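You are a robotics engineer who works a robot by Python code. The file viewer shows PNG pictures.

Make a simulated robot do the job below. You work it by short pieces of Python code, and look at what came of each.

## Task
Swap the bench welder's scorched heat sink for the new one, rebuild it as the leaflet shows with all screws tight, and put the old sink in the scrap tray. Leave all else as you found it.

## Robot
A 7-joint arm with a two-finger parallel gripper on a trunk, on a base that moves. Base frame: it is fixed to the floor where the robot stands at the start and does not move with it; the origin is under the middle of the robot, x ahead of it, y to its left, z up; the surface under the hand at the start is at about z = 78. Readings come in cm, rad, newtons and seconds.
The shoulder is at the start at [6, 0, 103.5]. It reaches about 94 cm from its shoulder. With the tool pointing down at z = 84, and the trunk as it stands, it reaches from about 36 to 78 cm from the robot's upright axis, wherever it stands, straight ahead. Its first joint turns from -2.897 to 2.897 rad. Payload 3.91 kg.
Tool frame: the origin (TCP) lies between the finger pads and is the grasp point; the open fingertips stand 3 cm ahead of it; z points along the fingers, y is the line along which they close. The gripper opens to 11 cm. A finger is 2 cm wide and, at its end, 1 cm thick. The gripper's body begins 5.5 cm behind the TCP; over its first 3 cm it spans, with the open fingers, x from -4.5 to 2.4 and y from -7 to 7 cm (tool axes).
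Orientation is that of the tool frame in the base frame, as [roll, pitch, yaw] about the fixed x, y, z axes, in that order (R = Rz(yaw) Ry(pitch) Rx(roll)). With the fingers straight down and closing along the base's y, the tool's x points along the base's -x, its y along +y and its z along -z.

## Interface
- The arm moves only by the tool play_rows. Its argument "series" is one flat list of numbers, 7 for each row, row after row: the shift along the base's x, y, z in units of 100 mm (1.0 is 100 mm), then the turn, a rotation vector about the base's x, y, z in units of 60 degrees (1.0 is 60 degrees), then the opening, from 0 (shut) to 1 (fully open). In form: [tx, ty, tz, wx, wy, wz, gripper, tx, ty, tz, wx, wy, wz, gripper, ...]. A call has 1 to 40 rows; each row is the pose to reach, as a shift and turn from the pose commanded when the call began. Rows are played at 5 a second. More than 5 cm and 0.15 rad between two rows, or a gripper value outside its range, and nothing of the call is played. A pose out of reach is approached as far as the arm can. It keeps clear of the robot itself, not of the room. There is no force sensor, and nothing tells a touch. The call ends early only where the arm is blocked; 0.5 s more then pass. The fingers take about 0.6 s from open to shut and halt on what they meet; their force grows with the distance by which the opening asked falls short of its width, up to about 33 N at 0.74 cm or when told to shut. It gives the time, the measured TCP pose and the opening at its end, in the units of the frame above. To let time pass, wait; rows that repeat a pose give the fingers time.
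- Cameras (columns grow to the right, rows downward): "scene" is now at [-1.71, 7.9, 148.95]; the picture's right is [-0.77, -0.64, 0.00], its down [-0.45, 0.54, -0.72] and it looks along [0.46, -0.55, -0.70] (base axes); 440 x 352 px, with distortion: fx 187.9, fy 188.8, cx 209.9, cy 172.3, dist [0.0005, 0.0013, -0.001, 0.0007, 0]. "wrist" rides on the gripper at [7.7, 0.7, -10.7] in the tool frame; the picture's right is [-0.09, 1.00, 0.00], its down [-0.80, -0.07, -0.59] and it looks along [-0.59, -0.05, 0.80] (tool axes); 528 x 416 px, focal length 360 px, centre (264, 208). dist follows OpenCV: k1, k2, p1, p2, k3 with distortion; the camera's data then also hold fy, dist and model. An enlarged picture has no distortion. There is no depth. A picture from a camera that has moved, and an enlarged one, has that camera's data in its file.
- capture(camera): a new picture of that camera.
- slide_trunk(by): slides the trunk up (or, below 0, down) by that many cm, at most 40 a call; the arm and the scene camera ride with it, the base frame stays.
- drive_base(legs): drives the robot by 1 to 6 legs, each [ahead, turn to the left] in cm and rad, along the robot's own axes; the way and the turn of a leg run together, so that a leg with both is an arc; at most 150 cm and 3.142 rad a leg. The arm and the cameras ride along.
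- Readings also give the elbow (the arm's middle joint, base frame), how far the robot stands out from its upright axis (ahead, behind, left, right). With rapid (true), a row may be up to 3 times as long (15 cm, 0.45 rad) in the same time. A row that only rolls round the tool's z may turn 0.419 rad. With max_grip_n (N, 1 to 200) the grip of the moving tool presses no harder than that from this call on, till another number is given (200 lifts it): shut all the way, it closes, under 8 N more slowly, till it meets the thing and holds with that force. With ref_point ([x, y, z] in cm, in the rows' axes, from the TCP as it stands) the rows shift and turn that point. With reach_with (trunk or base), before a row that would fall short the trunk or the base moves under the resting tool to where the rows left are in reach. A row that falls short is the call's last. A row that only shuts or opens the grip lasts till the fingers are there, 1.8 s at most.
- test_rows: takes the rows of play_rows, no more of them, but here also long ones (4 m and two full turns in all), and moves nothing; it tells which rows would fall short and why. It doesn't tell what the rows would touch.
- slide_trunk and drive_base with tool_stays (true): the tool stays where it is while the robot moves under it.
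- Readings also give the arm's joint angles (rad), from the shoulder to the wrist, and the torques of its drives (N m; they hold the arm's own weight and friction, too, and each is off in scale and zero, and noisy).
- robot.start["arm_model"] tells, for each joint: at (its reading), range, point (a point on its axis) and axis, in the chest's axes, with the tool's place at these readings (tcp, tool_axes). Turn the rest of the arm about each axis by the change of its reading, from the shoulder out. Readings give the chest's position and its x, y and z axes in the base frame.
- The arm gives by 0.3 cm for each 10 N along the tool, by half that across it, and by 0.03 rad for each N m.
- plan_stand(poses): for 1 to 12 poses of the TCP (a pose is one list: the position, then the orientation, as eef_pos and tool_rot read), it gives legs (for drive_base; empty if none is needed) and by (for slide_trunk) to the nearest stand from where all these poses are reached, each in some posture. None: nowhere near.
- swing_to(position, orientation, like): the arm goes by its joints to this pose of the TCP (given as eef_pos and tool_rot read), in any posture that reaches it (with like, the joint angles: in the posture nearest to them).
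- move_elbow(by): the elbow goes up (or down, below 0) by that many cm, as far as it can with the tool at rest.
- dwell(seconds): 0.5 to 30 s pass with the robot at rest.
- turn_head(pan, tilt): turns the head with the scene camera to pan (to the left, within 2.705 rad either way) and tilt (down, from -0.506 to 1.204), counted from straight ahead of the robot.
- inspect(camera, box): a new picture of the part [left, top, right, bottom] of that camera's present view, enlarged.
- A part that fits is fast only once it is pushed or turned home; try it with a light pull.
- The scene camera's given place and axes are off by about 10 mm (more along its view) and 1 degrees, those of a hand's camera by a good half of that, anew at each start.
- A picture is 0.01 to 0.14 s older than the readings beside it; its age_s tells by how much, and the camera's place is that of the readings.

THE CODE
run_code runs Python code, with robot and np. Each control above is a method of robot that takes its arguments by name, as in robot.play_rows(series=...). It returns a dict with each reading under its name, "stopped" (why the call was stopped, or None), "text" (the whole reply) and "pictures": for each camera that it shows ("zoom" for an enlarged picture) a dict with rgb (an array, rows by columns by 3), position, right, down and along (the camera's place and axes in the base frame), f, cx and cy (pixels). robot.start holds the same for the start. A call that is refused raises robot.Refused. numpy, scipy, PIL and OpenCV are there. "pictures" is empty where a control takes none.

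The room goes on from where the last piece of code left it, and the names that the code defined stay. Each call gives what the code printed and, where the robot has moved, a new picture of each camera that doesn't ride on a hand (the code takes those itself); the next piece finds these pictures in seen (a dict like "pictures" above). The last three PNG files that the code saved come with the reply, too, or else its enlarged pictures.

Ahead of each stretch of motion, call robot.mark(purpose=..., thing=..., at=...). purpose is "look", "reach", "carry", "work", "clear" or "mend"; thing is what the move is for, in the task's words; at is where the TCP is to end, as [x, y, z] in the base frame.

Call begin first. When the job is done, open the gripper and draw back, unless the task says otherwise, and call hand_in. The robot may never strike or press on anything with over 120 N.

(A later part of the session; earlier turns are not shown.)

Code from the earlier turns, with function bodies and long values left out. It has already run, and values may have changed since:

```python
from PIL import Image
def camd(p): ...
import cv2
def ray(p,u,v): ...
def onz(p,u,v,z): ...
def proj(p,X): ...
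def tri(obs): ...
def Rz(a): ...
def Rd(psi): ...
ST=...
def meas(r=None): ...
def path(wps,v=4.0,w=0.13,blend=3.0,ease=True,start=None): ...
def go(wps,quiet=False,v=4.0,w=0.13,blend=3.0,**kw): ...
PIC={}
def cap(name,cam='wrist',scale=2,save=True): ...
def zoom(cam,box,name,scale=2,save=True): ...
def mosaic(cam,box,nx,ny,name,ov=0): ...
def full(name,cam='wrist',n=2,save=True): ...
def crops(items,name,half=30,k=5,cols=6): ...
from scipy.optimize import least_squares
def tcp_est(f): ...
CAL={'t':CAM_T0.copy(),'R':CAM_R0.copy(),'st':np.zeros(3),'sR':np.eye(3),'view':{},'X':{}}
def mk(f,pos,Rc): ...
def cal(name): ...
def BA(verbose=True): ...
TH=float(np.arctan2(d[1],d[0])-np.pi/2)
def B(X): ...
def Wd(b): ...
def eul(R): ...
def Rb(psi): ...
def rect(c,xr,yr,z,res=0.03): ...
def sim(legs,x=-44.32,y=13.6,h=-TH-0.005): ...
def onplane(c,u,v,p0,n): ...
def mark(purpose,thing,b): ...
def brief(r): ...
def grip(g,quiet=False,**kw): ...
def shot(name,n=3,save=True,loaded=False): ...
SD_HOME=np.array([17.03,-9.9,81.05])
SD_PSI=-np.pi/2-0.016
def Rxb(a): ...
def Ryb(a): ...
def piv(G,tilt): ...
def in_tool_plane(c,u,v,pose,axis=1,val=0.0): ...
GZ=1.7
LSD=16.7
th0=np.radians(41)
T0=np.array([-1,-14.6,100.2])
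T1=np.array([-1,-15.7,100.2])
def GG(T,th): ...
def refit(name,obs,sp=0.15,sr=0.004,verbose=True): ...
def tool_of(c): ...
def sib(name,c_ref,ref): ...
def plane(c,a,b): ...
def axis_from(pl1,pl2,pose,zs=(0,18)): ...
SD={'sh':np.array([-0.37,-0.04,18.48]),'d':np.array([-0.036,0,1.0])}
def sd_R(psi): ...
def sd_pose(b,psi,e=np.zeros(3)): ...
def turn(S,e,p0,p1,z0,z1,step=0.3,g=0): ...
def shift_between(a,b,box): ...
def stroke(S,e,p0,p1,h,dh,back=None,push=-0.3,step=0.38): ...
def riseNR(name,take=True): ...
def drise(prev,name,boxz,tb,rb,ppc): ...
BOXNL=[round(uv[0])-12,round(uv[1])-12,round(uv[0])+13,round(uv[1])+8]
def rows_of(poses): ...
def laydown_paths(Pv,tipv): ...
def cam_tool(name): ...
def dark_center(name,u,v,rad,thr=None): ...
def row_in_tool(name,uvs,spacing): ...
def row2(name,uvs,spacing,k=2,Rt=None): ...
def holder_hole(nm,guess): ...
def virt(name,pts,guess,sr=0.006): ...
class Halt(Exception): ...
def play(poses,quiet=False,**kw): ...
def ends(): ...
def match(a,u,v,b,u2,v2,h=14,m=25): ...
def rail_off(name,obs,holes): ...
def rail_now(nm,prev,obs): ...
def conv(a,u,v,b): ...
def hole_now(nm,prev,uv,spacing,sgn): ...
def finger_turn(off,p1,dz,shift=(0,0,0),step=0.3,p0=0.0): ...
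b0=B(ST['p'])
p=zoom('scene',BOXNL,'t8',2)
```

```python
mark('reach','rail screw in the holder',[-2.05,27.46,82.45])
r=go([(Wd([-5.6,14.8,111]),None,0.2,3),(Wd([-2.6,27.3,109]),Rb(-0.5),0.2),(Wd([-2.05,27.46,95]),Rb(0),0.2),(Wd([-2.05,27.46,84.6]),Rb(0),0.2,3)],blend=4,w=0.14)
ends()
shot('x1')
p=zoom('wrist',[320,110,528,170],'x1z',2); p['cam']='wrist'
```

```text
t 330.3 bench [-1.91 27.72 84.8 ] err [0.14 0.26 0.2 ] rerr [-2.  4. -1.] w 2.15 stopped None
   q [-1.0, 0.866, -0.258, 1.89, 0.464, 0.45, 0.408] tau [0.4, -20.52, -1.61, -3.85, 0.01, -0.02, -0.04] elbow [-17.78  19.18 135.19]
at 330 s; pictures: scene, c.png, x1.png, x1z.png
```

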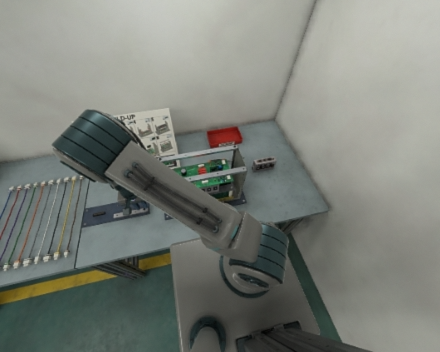

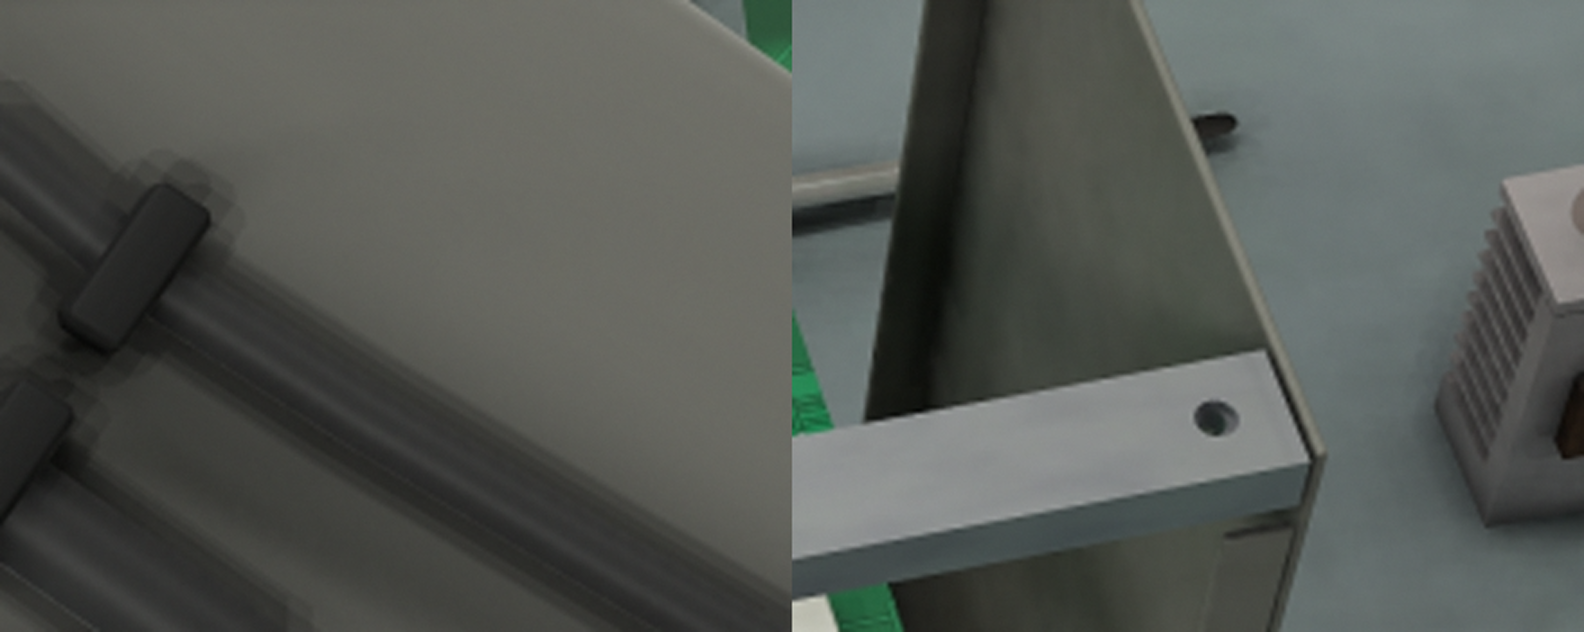

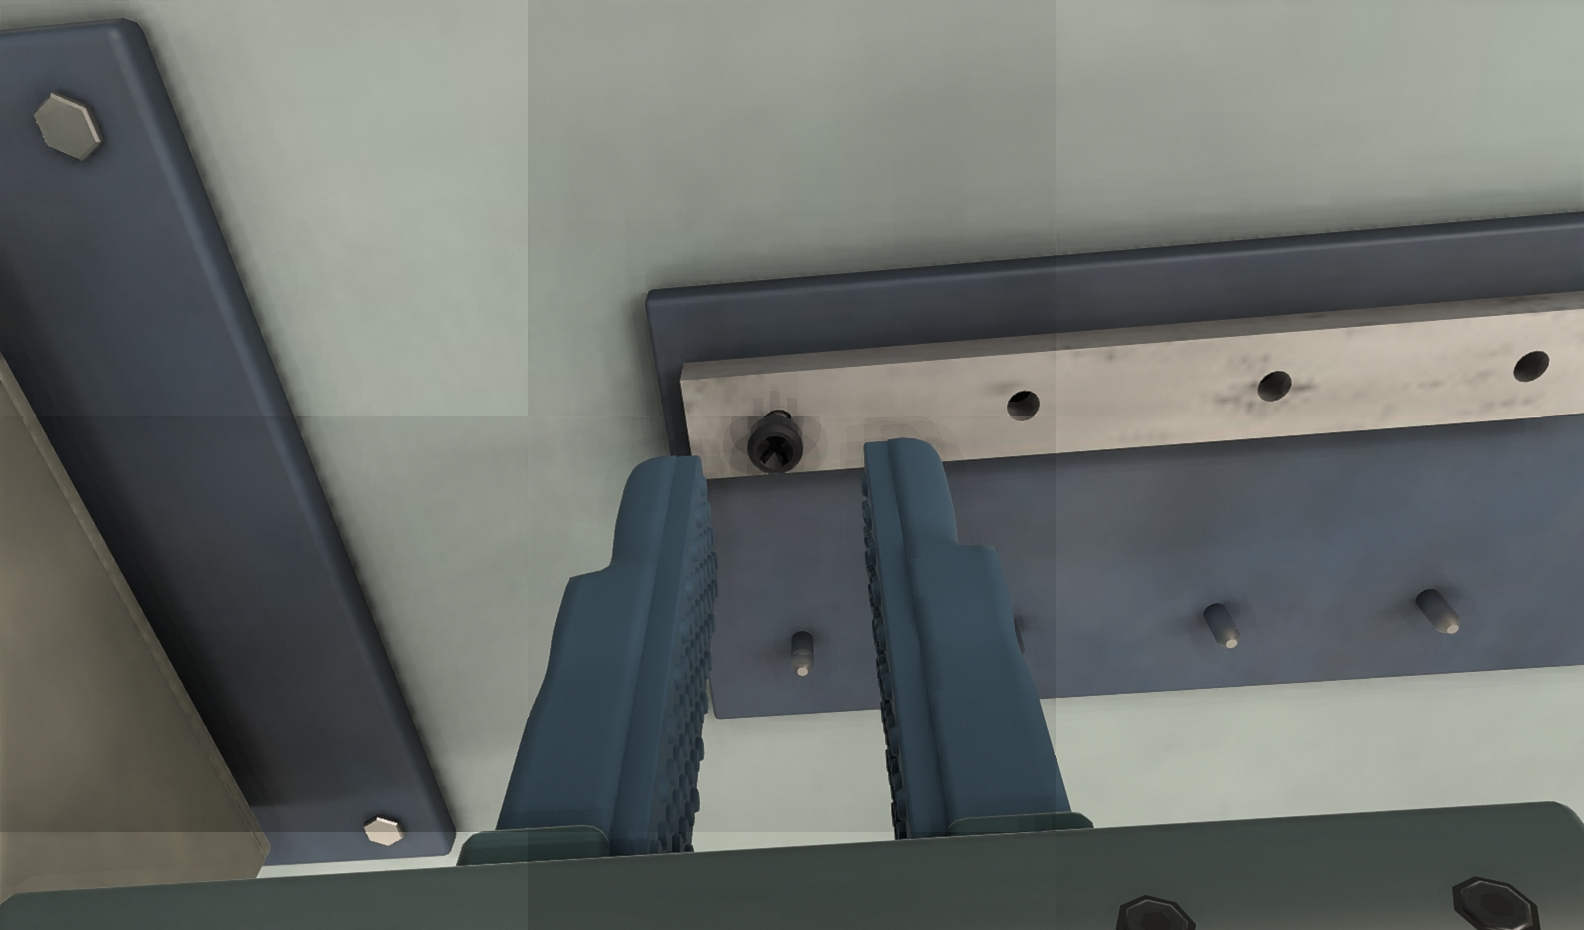

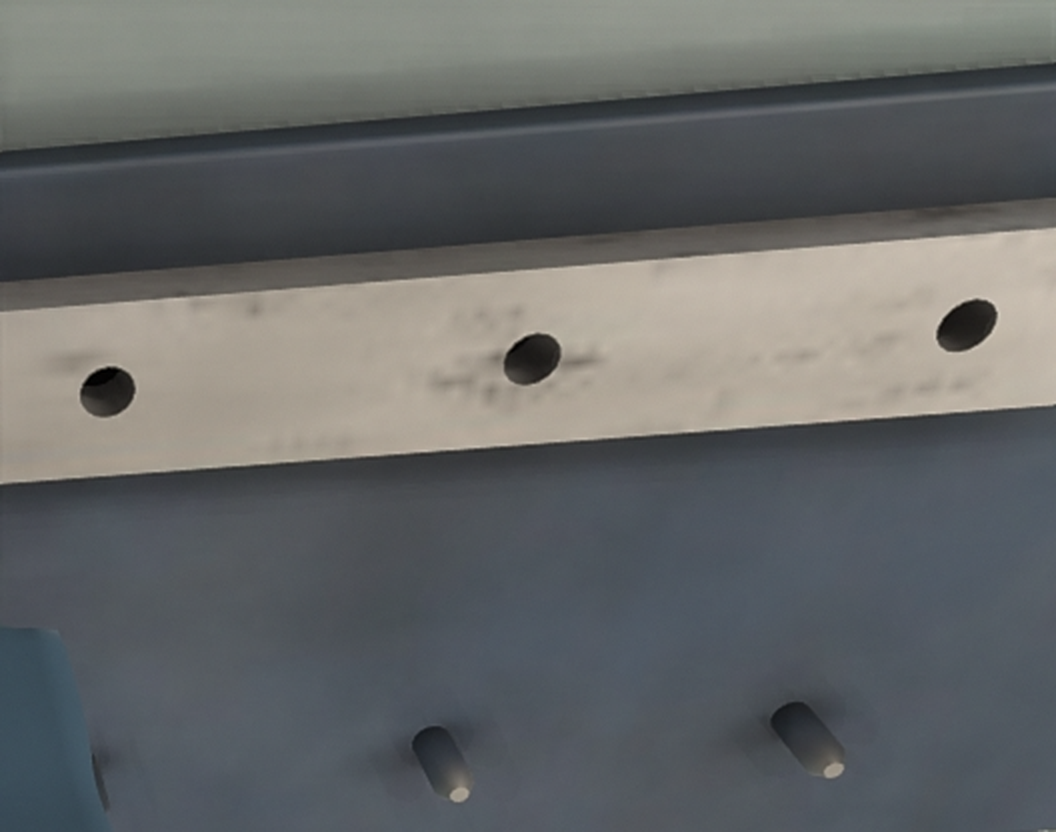

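```python
H=holder_hole('x1z',[(54,196),(266,179)])
uvs=[dark_center('x1z',u,v,26,0.6)[0] for u,v in [(54,196),(266,179),(483,162)]]
Pt=row2('x1z',uvs,4.0,k=1); print(Pt, 'h1',Pt[0]-(Pt[2]-Pt[0])/2)
p=zoom('scene',[243,164,253,173],'x1r',2,save=False)
def crop(n,b,k=6): return cv2.resize(PIC[n]['rgb'][b[1]:b[3],b[0]:b[2]],None,fx=k,fy=k,interpolation=cv2.INTER_CUBIC)
Image.fromarray(np.hstack([crop(n,(200,185,310,305),4) for n in ['rsR','s9','tR']])).save('c.png')
print(shift_between(PIC['rsR']['rgb'],PIC['tR']['rgb'],(215,190,295,275)),shift_between(PIC['rsR']['rgb'],PIC['tR']['rgb'],(265,280,305,320)))
```

```text
hole in tool [ 0.01 -0.15  5.67]
[[ 0.01  3.85  5.66]
 [ 0.    7.85  5.65]
 [-0.   11.85  5.65]] h1 [ 0.01 -0.15  5.67]
(array([2.75, 2.12]), 0.875) (array([ 24.12, -16.88]), 0.671)
at 330 s; pictures: c.png
```

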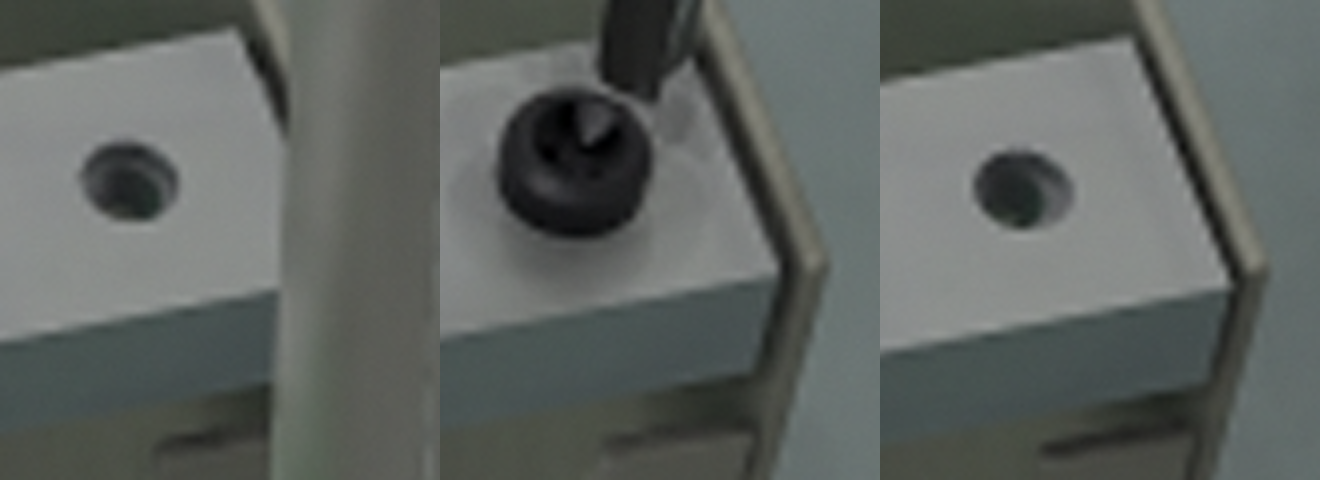

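```python
tgt=ST['p']+ST['R']@np.array([0.01,-0.15,5.67-3.46])
r=go([(tgt,None,0.2,1.2)])
r=grip(0,max_grip_n=15)
p=zoom('wrist',[228,135,298,190],'x2z',2); p['cam']='wrist'
H=holder_hole('x2y',[(97,263),(335,245)]) if False else None
```

```text
t 331.2 bench [-1.85 27.55 82.34] err [ 0.21  0.24 -0.05] rerr [-2.  4. -1.] w 2.15 stopped None
   q [-0.981, 0.915, -0.232, 1.88, 0.476, 0.408, 0.396] tau [0.58, -20.0, -1.4, -4.12, 0.05, 0.0, -0.09] elbow [-17.    19.44 133.52]
t 332.4 bench [-1.83 27.55 82.33] err [ 0.23  0.24 -0.06] rerr [1. 1. 1.] w 0.8 stopped None
   q [-0.974, 0.913, -0.227, 1.881, 0.478, 0.401, 0.391] tau [0.42, -19.86, -1.57, -4.17, -0.05, 0.12, -0.01] elbow [-16.94  19.42 133.78]
at 332 s; pictures: scene, x2z.png
```

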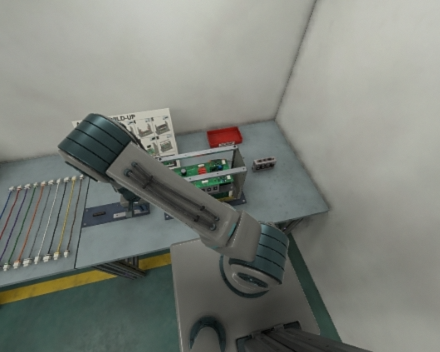

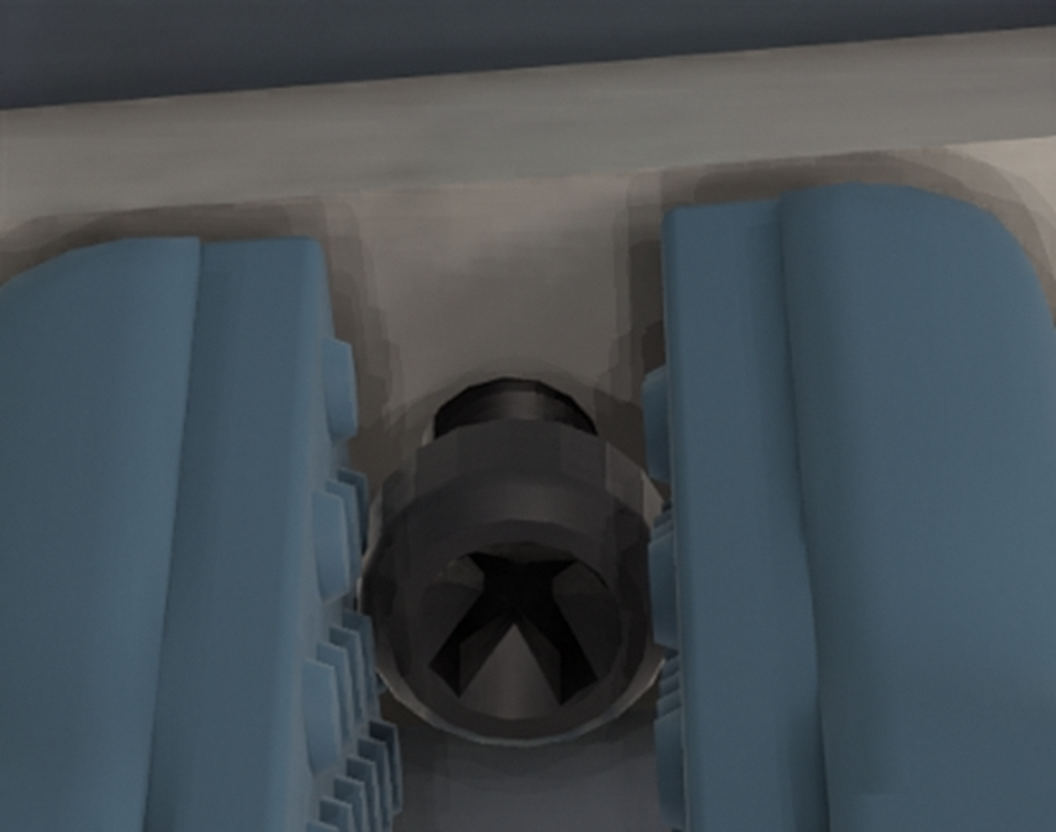

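```python
mark('carry','rail screw to the right hole',[-5.5,-14.69,105.75])
p0=B(ST['p'])
r=go([(Wd(p0+[0,0,2]),None,0,1.5),(Wd([-2.3,27,110.5]),None,0),(Wd([-5.62,-14.88,110.5]),Rb(0),0),(Wd([-5.62,-14.88,106.9]),Rb(0),0,1.5)],blend=3.5)
shot('x3')
p=zoom('wrist',[228,135,298,190],'x3z',2); p['cam']='wrist'
ends()
```

```text
t 337.5 bench [ -5.53 -14.79 106.78] err [ 0.09  0.09 -0.12] rerr [1. 1. 1.] w 0.8 stopped None
   q [-0.721, 0.07, -1.009, 2.388, 0.091, 0.721, -0.353] tau [0.44, -5.04, -0.12, -5.9, 0.0, -0.03, -0.04] elbow [-29.81  -6.23 151.08]
at 337 s; pictures: scene, x3.png, x3z.png, c.png
```

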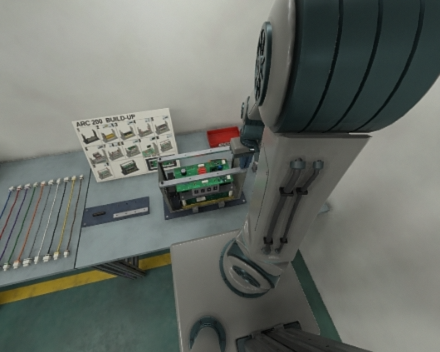

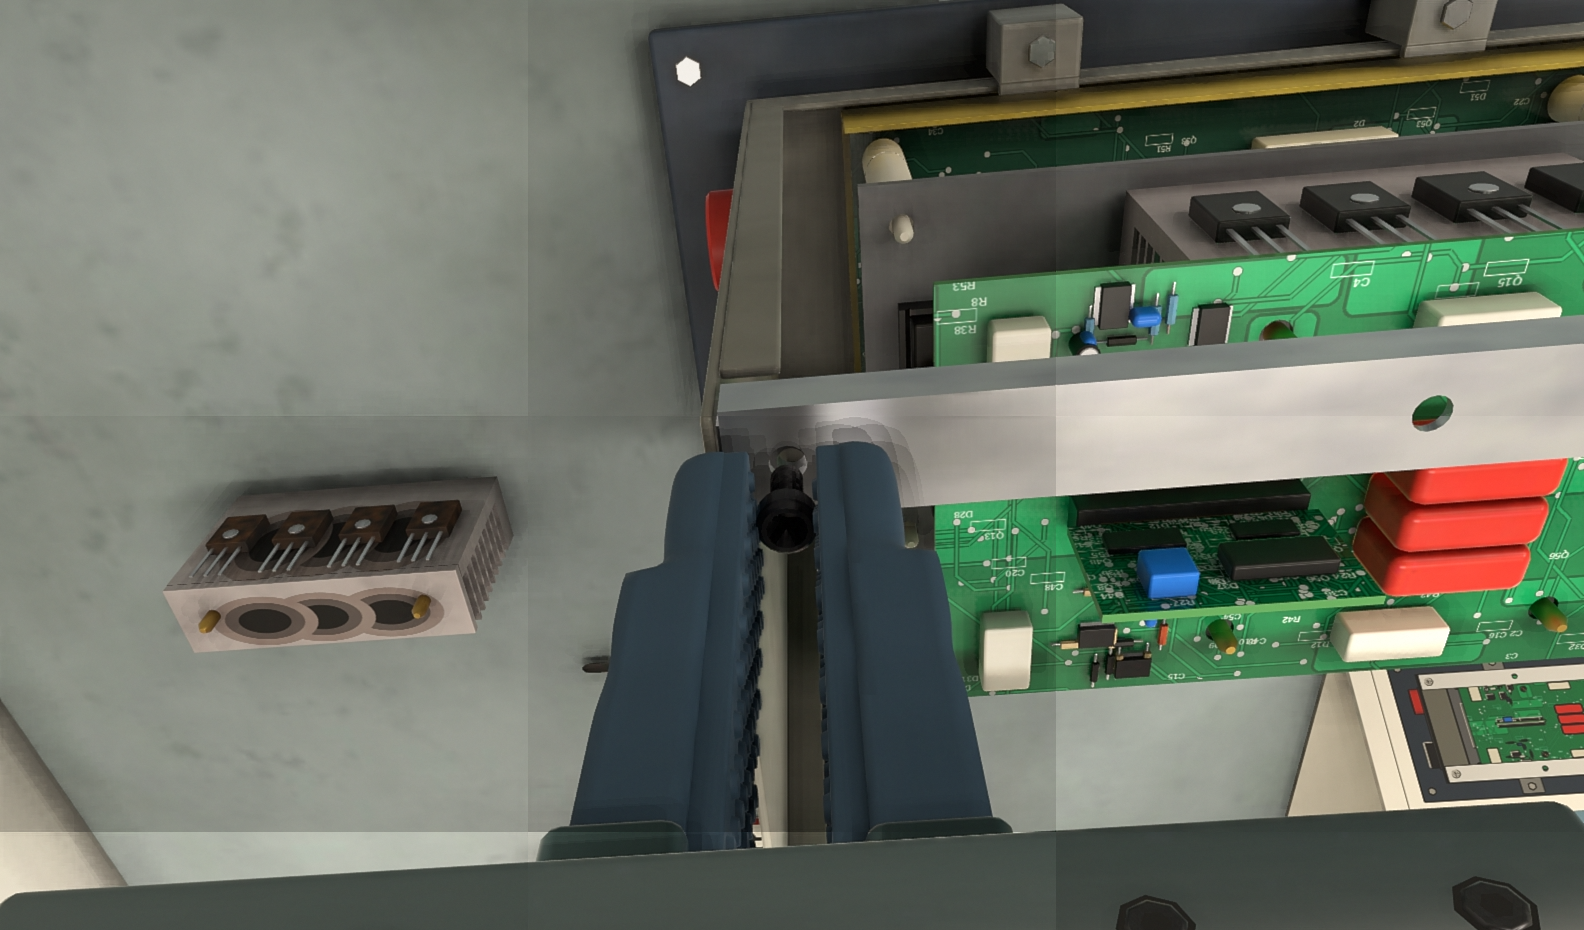

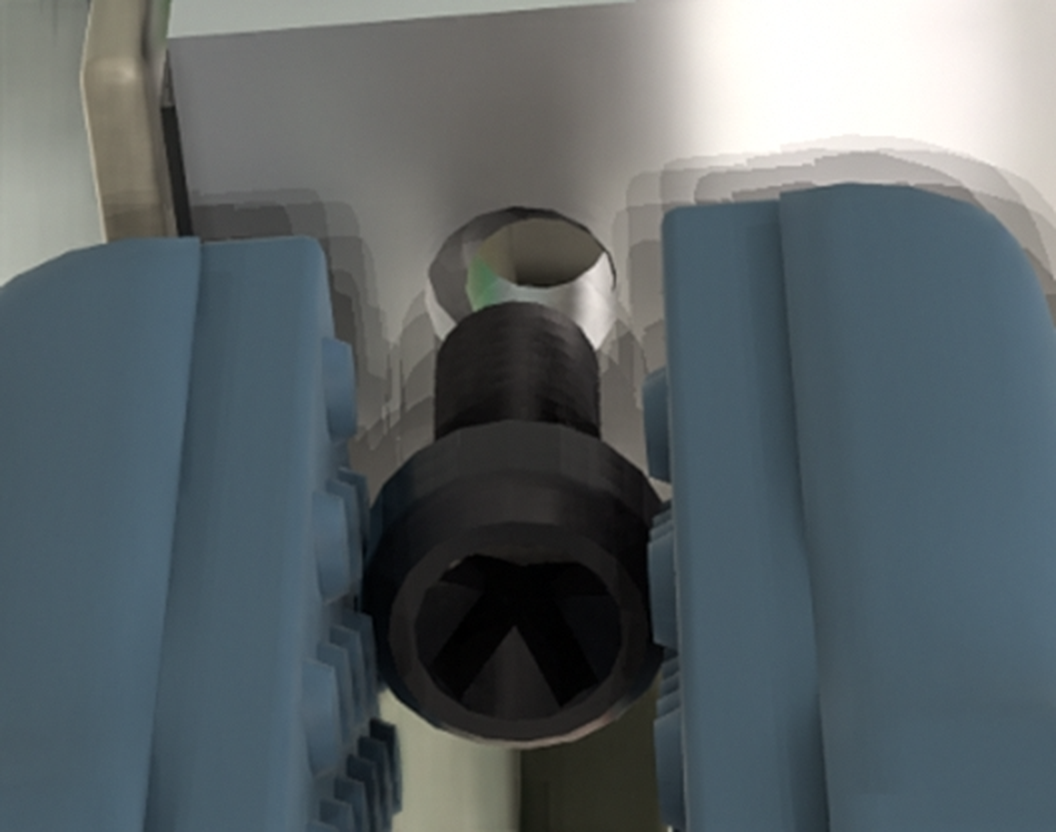

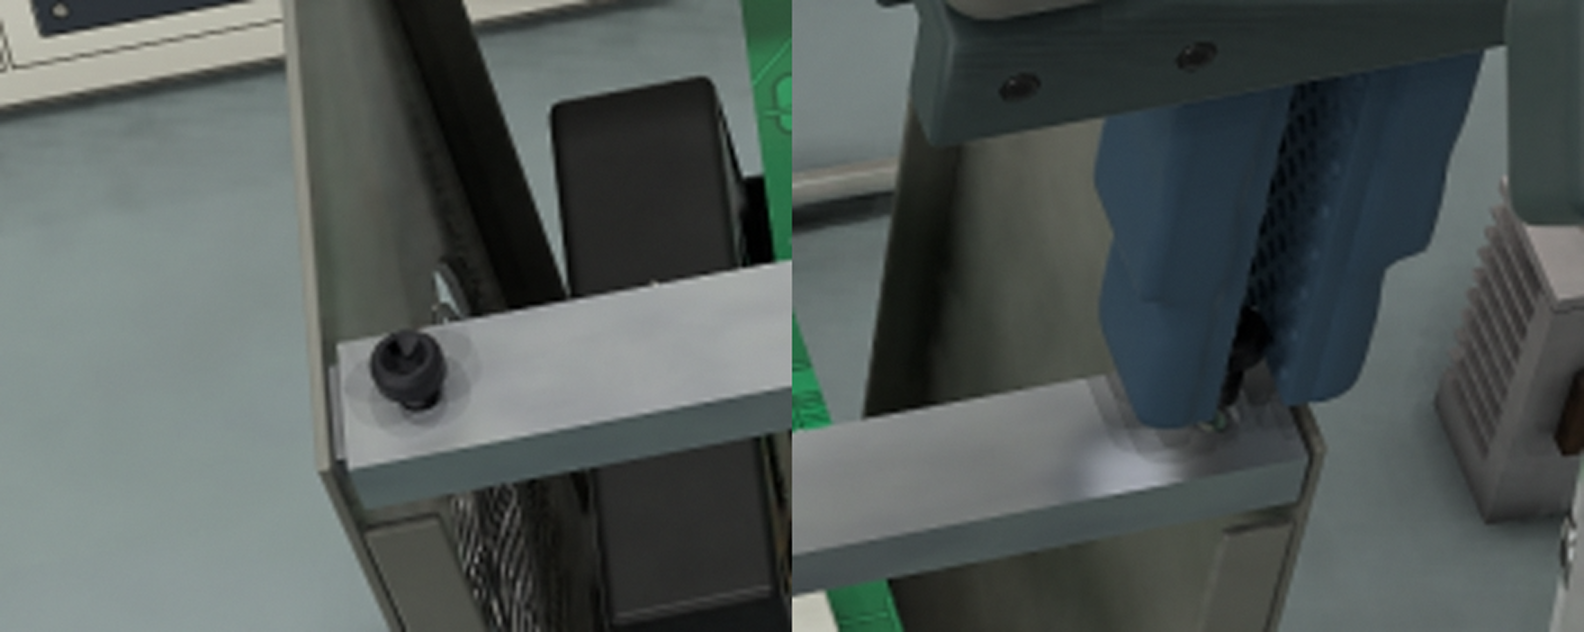

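```python
ct=cam_tool('x3z'); Rt=meas()[1]
def circ_fit(name,pts,z=None,rad=None,k=2):
    """circle parallel to the tool's xy plane through image rim points; z or radius known"""
    ct=cam_tool(name)
    def res(x):
        zz=z if z is not None else x[2]; rr=rad if rad is not None else x[2]
        P=np.array([onz(ct,u/k,v/k,zz) for u,v in pts]); return np.linalg.norm(P[:,:2]-x[:2],axis=1)-rr
    s=least_squares(res,[0,0,0.3 if z is not None else 3.5]); return np.round(s.x,3),np.round(s.fun,3)
uv1=conv('x3z',522/2,287/2,'x3')
P=row2('x3',[uv1,(1432,412.5)],9.71,k=1); print(P)
rim=[(428,285),(437,250),(470,219),(520,207),(565,216),(600,242),(616,280),(611,325),(436,325)]
print('rail hole',circ_fit('x3z',rim,z=P[0][2]))
tab=[(467,285),(473,255),(492,230),(530,219),(570,224),(598,245)]
print('tab hole',circ_fit('x3z',tab,z=P[0][2]+0.0))
tip=[(436,365),(447,335),(480,309),(517,301),(555,308),(585,330),(598,362)]
for z in (3.7,3.8,3.9): print('tip',z,circ_fit('x3z',tip,z=z))
head=[(388,630),(400,575),(450,535),(515,522),(580,535),(625,575),(640,630),(615,700),(520,748),(420,700)]
for z in (2.4,2.5,2.6): print('top',z,circ_fit('x3z',head,z=z))
print(drise('t0','x3L',BOXNL,(208,205,256,238),(175,240,215,290),23.5))
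```

```text
[[0.02 0.   4.35]
 [0.01 9.71 4.35]]
rail hole (array([0.  , 0.  , 0.29]), array([-0.  ,  0.01,  0.  , -0.  , -0.  ,  0.  , -0.  ,  0.  , -0.  ]))
tab hole (array([0.03, 0.05, 0.22]), array([-0.  , -0.  ,  0.01, -0.01, -0.  ,  0.  ]))
tip 3.7 (array([ 0.08, -0.01,  0.24]), array([ 0.,  0., -0., -0.,  0.,  0., -0.]))
tip 3.8 (array([ 0.02, -0.01,  0.25]), array([ 0.,  0., -0., -0.,  0.,  0., -0.]))
tip 3.9 (array([-0.03, -0.02,  0.25]), array([ 0.,  0., -0., -0.,  0.,  0., -0.]))
top 2.4 (array([-0.02, -0.02,  0.36]), array([-0.01,  0.01,  0.  , -0.  ,  0.01, -0.  , -0.01, -0.  ,  0.02, -0.01]))
top 2.5 (array([-0.08, -0.03,  0.36]), array([-0.01,  0.01,  0.  , -0.  ,  0.01, -0.  , -0.01, -0.  ,  0.02, -0.01]))
top 2.6 (array([-0.14, -0.03,  0.37]), array([-0.01,  0.01,  0.  , -0.  ,  0.01, -0.  , -0.01, -0.  ,  0.02, -0.01]))
d rise 0.388 (array([-4.5 , -8.75]), 0.891) (array([-0.5 ,  0.38]), 0.964)
0.3882978723404255
at 337 s; pictures: x3L.png
```

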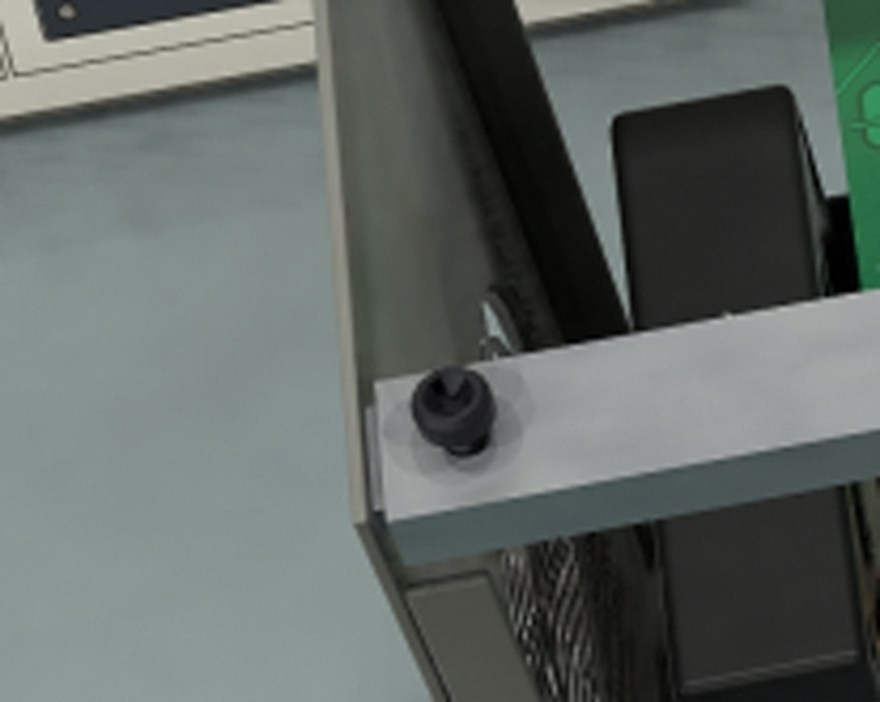

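```python
tgt=ST['p']+ST['R']@np.array([-0.03,0.04,0.5])
r=go([(tgt,None,0,0.5)])
p=zoom('wrist',[228,135,298,190],'x4z',2); p['cam']='wrist'
shot('x4',save=False)
m=match('x3',1432,412,'x4',1432,420,h=30,m=40); print(m)
def end_hole(nm,uv,y=9.71,sgn=-1):
    # the spare hole's ray, with height from its size change relative to x3
    ct=cam_tool(nm); return [np.round(onz(ct,uv[0],uv[1],z)+[0,sgn*y,0],3) for z in (3.75,3.8,3.85,3.9)]
print(end_hole('x4',(m[0],m[1]+0.5)))
```

```text
t 338.1 bench [ -5.51 -14.77 106.38] err [ 0.08  0.07 -0.02] rerr [1. 3. 1.] w 0.8 stopped None
   q [-0.71, 0.089, -1.005, 2.393, 0.117, 0.707, -0.379] tau [0.44, -6.02, -0.32, -5.96, -0.05, -0.01, -0.03] elbow [-29.31  -5.66 151.06]
(1447.75, 426.0, 0.98)
[array([ 0.09, -0.07,  3.75]), array([ 0.06, -0.04,  3.8 ]), array([ 0.03, -0.01,  3.85]), array([0.01, 0.02, 3.9 ])]
at 338 s; pictures: scene, x4z.png
```

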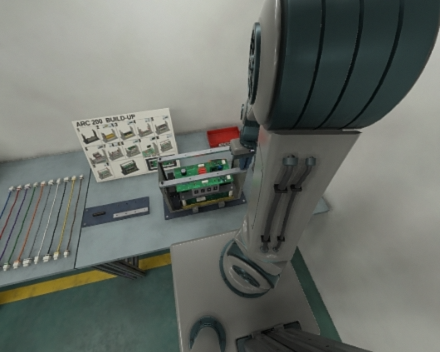

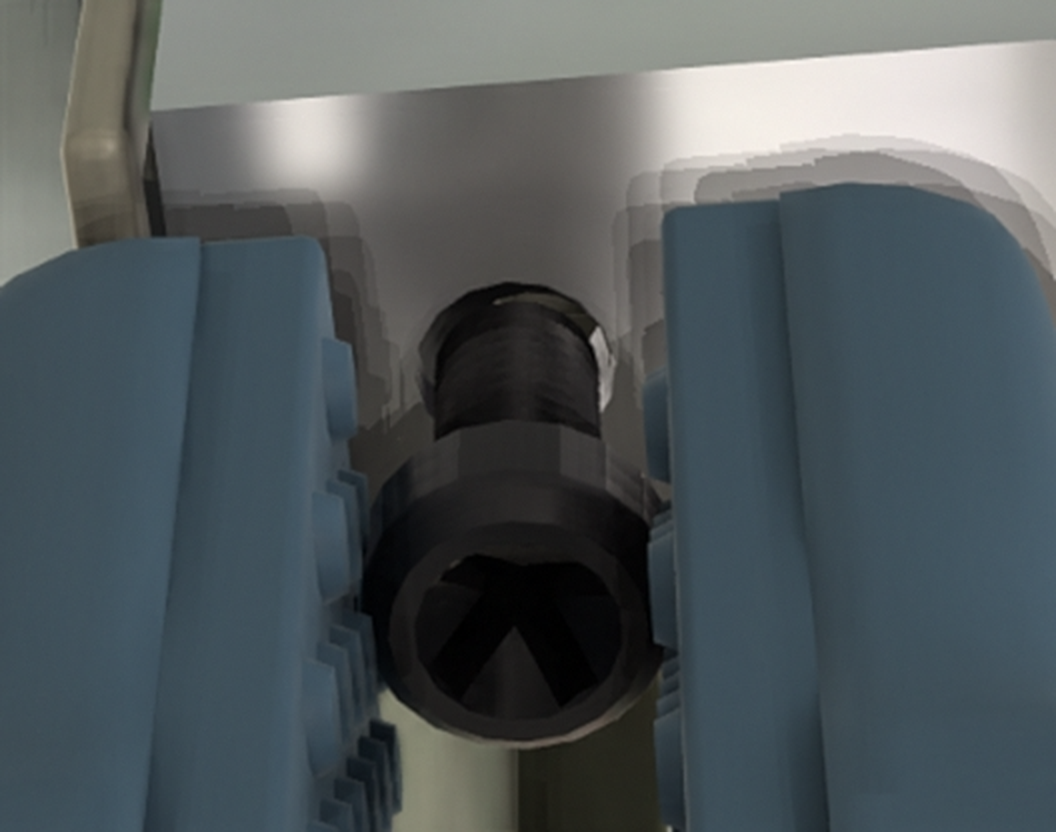

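```python
tgt=ST['p']+ST['R']@np.array([0.0,0.05,0.62])
r=go([(tgt,None,0,0.35)])
p=zoom('wrist',[228,135,298,190],'x5z',2); p['cam']='wrist'
shot('x5',save=False)
m=match('x4',1448,426,'x5',1466,442,h=30,m=40); print(m)
ct=cam_tool('x5'); print([np.round(onz(ct,m[0],m[1]+0.5,z)+[0,-9.71,0],3) for z in (3.1,3.2,3.3,3.4,3.5)])
```

```text
t 338.9 bench [ -5.48 -14.76 105.83] err [0.11 0.03 0.05] rerr [ 1.  1. -1.] w 0.8 stopped None
   q [-0.7, 0.105, -0.998, 2.4, 0.141, 0.691, -0.401] tau [-0.41, -5.53, -0.14, -5.48, 0.13, -0.01, -0.08] elbow [-28.96  -5.32 150.95]
(1460.75, 441.5, 0.95)
[array([ 0.19, -0.23,  3.1 ]), array([ 0.13, -0.17,  3.2 ]), array([ 0.07, -0.1 ,  3.3 ]), array([ 0.01, -0.04,  3.4 ]), array([-0.04,  0.02,  3.5 ])]
at 339 s; pictures: scene, x5z.png
```

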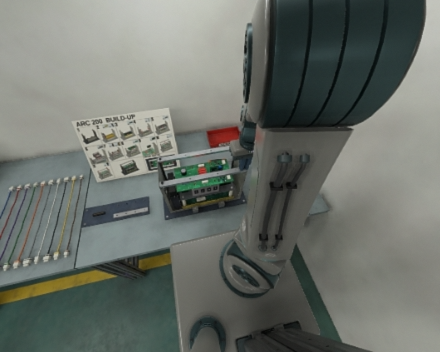

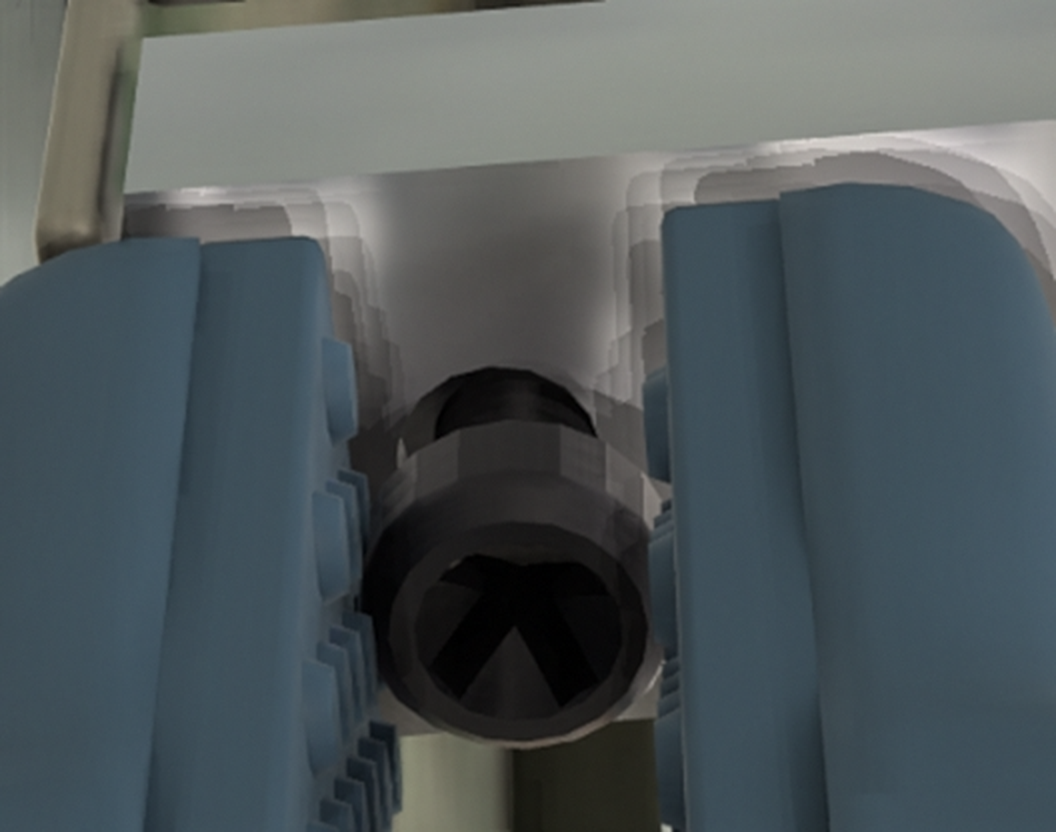

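```python
tgt=ST['p']+ST['R']@np.array([0.0,0.0,0.22])
r=go([(tgt,None,0,0.3)])
p=zoom('wrist',[228,135,298,190],'x6z',2); p['cam']='wrist'
shot('x6',save=False)
m=match('x5',1461,442,'x6',1468,448,h=30,m=40); print(m)
ct=cam_tool('x6'); print([np.round(onz(ct,m[0],m[1]+0.0,z)+[0,-9.71,0],3) for z in (3.1,3.2,3.3,3.4)])
print(shift_between(PIC['x5z']['rgb'],PIC['x6z']['rgb'],(200,262,320,370)))
```

```text
t 339.4 bench [ -5.48 -14.76 105.83] err [0.11 0.03 0.27] rerr [-1. -0.  1.] w 0.8 stopped None
   q [-0.698, 0.108, -0.997, 2.4, 0.143, 0.689, -0.403] tau [0.84, -4.13, -0.1, -4.59, 0.1, -0.17, -0.05] elbow [-28.82  -5.33 151.13]
(1461.25, 443.0, 0.99)
[array([ 0.17, -0.22,  3.1 ]), array([ 0.11, -0.16,  3.2 ]), array([ 0.06, -0.09,  3.3 ]), array([-0.  , -0.03,  3.4 ])]
(array([0., 0.]), 0.998)
at 339 s; pictures: scene, x6z.png
```

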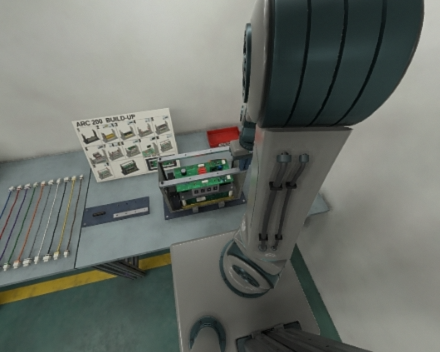

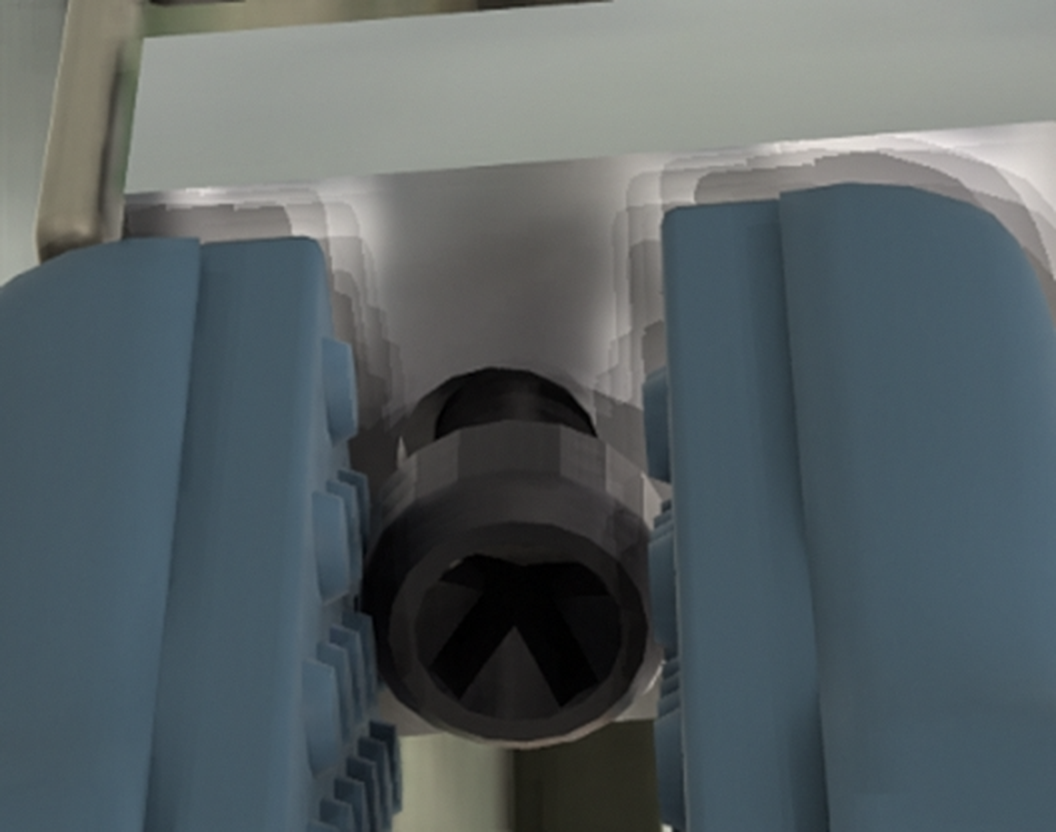

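```python
names=['g13z','g14z','i3z','i4z','i5z','x6z']
ims=[]
for n in names:
    im=PIC[n]['rgb'].copy(); im=np.clip((im/255.)**0.7*255,0,255).astype(np.uint8); cv2.putText(im,n,(10,30),0,1,(255,255,0),2); ims.append(cv2.resize(im,(528,416)))
    print(n,PIC[n]['f'],B(tcp_est(PIC[n])[0]))
Image.fromarray(np.vstack([np.hstack(ims[:3]),np.hstack(ims[3:])])).save('c.png')
for n in ['i1','i2','i3','i4','x3','x4','x5','x6']:
    print(n,B(PIC[n]['cmd'][0]),B(tcp_est(PIC[n])[0]))
```

```text
g13z 2713.9 [ -5.39 -14.7  105.85]
g14z 2713.9 [ -5.47 -14.71 105.71]
i3z 2713.9 [ -5.37  14.74 106.45]
i4z 2713.9 [ -5.44  14.67 105.82]
i5z 2713.9 [ -5.85  14.31 105.7 ]
x6z 2713.9 [ -5.61 -14.62 105.81]
i1 [ -5.4   14.65 106.8 ] [ -5.37  14.64 106.83]
i2 [ -5.29  14.69 106.44] [ -5.29  14.7  106.46]
i3 [ -5.29  14.61 106.4 ] [ -5.31  14.67 106.4 ]
i4 [ -5.29  14.61 105.68] [ -5.35  14.66 105.76]
x3 [ -5.62 -14.88 106.9 ] [ -5.62 -14.8  106.87]
x4 [ -5.59 -14.84 106.4 ] [ -5.56 -14.79 106.38]
x5 [ -5.59 -14.79 105.78] [ -5.56 -14.73 105.8 ]
x6 [ -5.59 -14.79 105.56] [ -5.56 -14.73 105.71]
at 339 s; pictures: c.png
```

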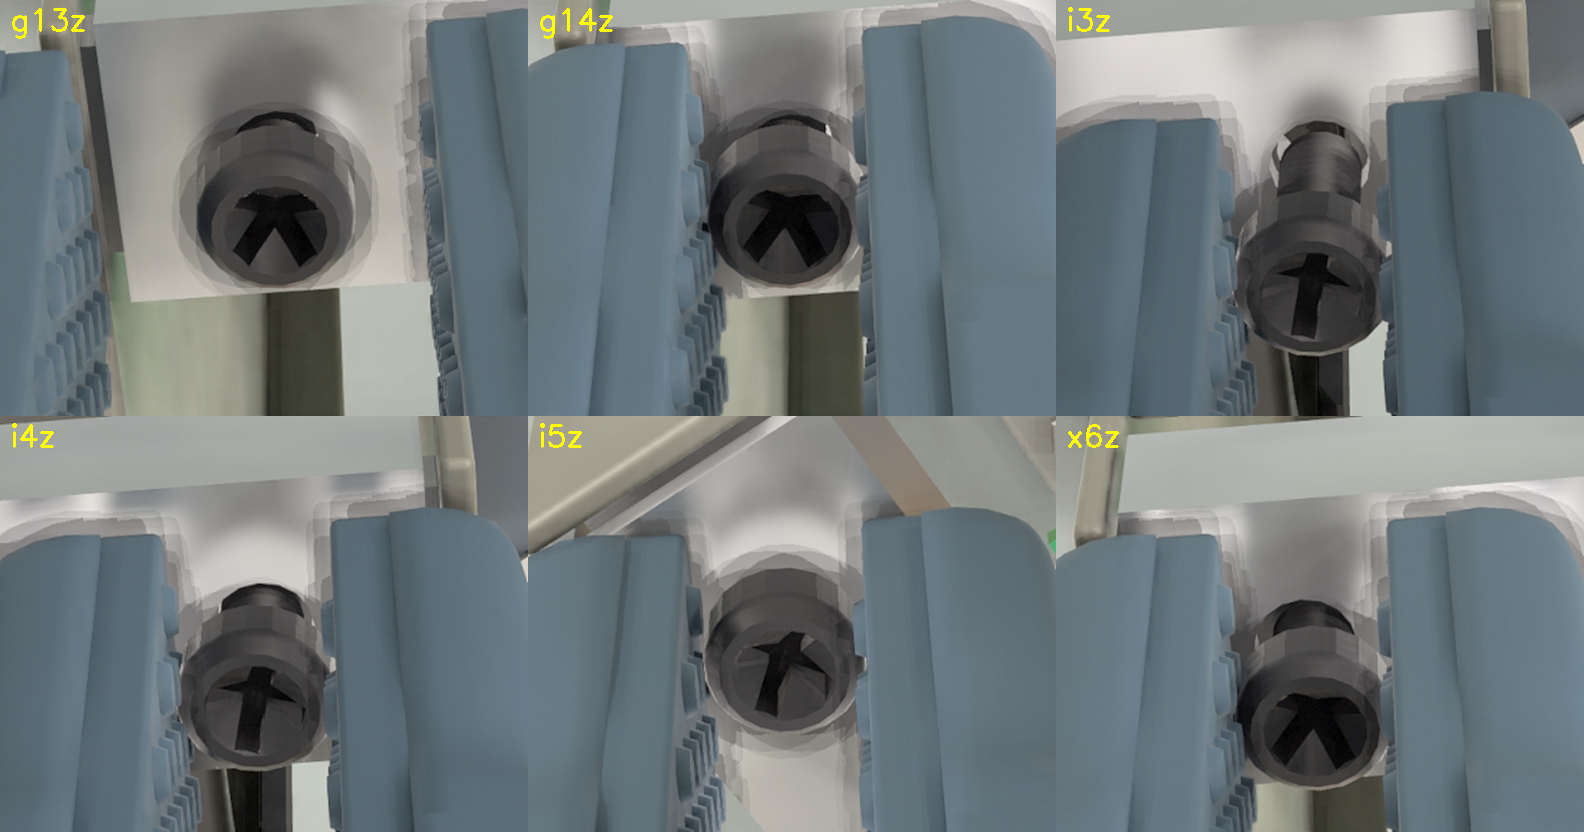

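```python
mark('clear','right rail screw',[-5.5,-14.75,107.7])
p0=ST['p'].copy()
r=play([(p0+[0,0,0.15],ST['R'],0.2),(p0+[0,0,0.2],ST['R'],0.2),(p0+[0,0,0.9],ST['R'],0.2),(p0+[0,0,2.1],ST['R'],0.2)])
p=zoom('wrist',[228,125,298,180],'x7z',2); p['cam']='wrist'
shot('x7',save=False)
ends()
```

```text
t 340.6 bench [ -5.6  -14.79 107.82] err [-0.01  0.    0.16] rerr [-2. -2. -0.] w 2.24 stopped None
   q [-0.735, 0.028, -1.005, 2.379, 0.033, 0.747, -0.293] tau [0.38, -3.98, 0.18, -6.7, 0.07, 0.11, -0.06] elbow [-31.11  -6.96 151.59]
at 341 s; pictures: scene, x7z.png, c.png
```

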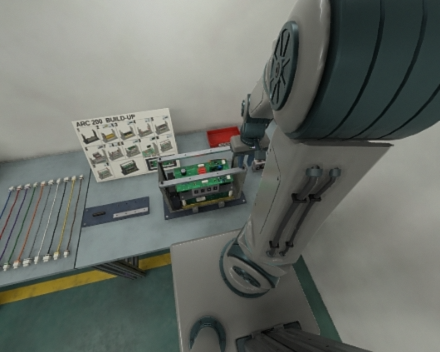

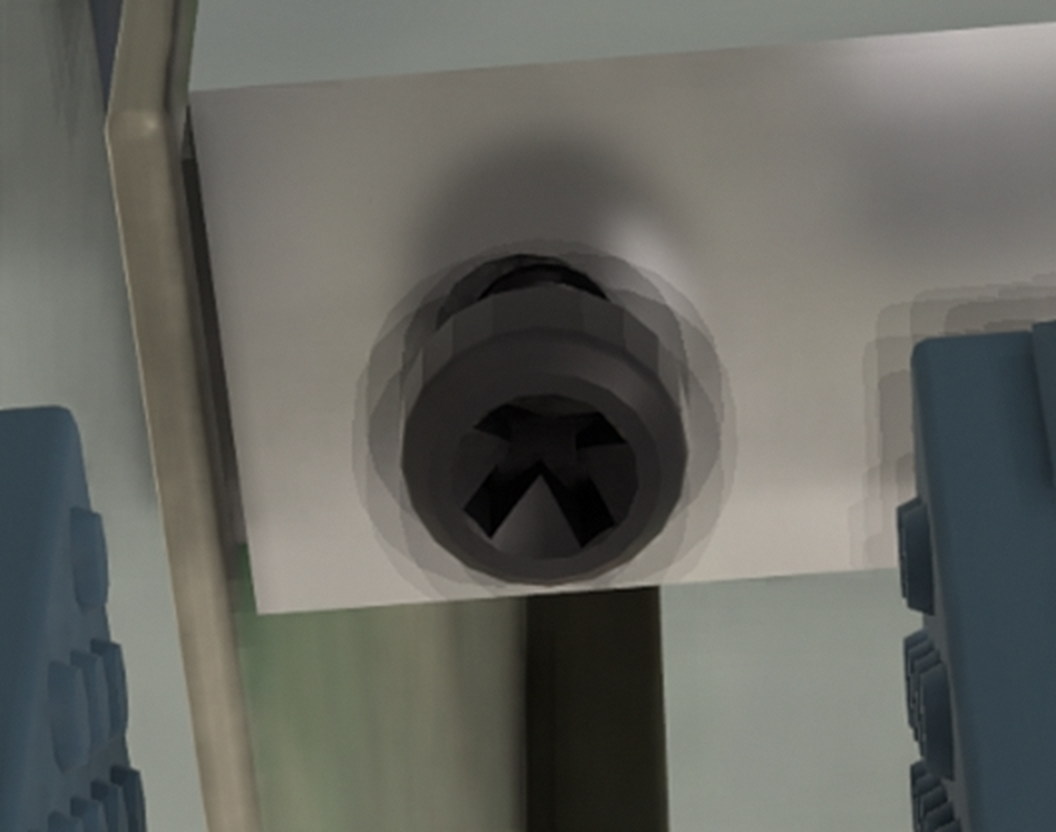

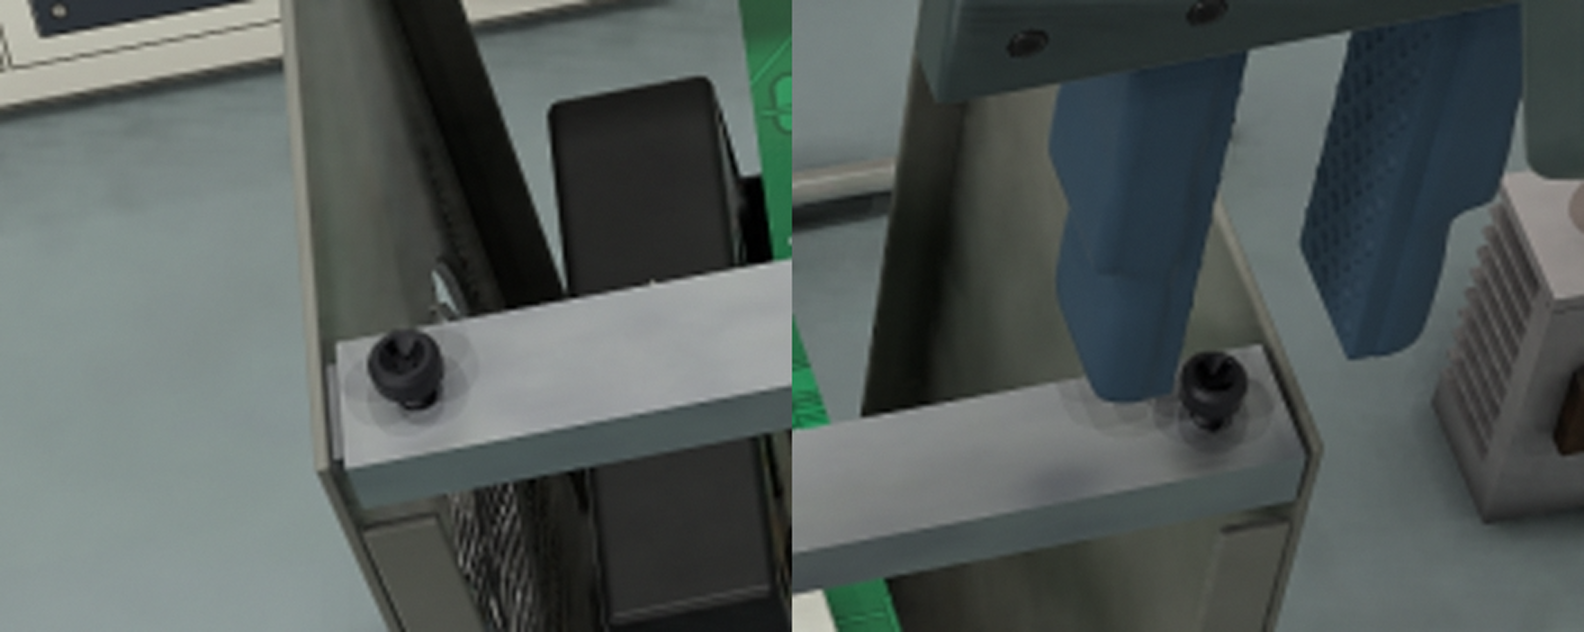

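```python
print(drise('s9','x7R',[230,155,255,175],(214,204,256,228),(265,235,305,300),25.2))
names=['g1','g2','g3','g4','g10','g11']
ims=[]
for n in names:
    im=cv2.resize(PIC[n]['rgb'],(528,416),interpolation=cv2.INTER_AREA); cv2.putText(im,n,(10,30),0,1,(255,255,0),2); ims.append(im)
    p,R=tcp_est(PIC[n]); print(n,PIC[n]['rgb'].shape,B(p),np.round(Rz(TH).T@R[:,2],3))
Image.fromarray(np.vstack([np.hstack(ims[:3]),np.hstack(ims[3:])])).save('c.png')
```

```text
d rise 0.441 (array([  0.12, -13.12]), 0.715) (array([-1.25, -2.  ]), 0.817)
0.44146825396825395
g1 (620, 1056, 3) [17.2  -9.87 81.09] [-0. -0. -1.]
g2 (620, 1056, 3) [17.21 -9.88 81.09] [-0.  0. -1.]
g3 (620, 1056, 3) [ 13.19  -5.22 119.8 ] [ 0.    0.71 -0.71]
g4 (620, 1056, 3) [ -1.09 -13.74 118.36] [-0.  0. -1.]
g10 (620, 1056, 3) [16.87 -9.61 81.46] [-0.   -0.01 -1.  ]
g11 (620, 1056, 3) [16.87 -9.67 94.96] [-0.  0. -1.]
at 341 s; pictures: x7R.png, c.png
```

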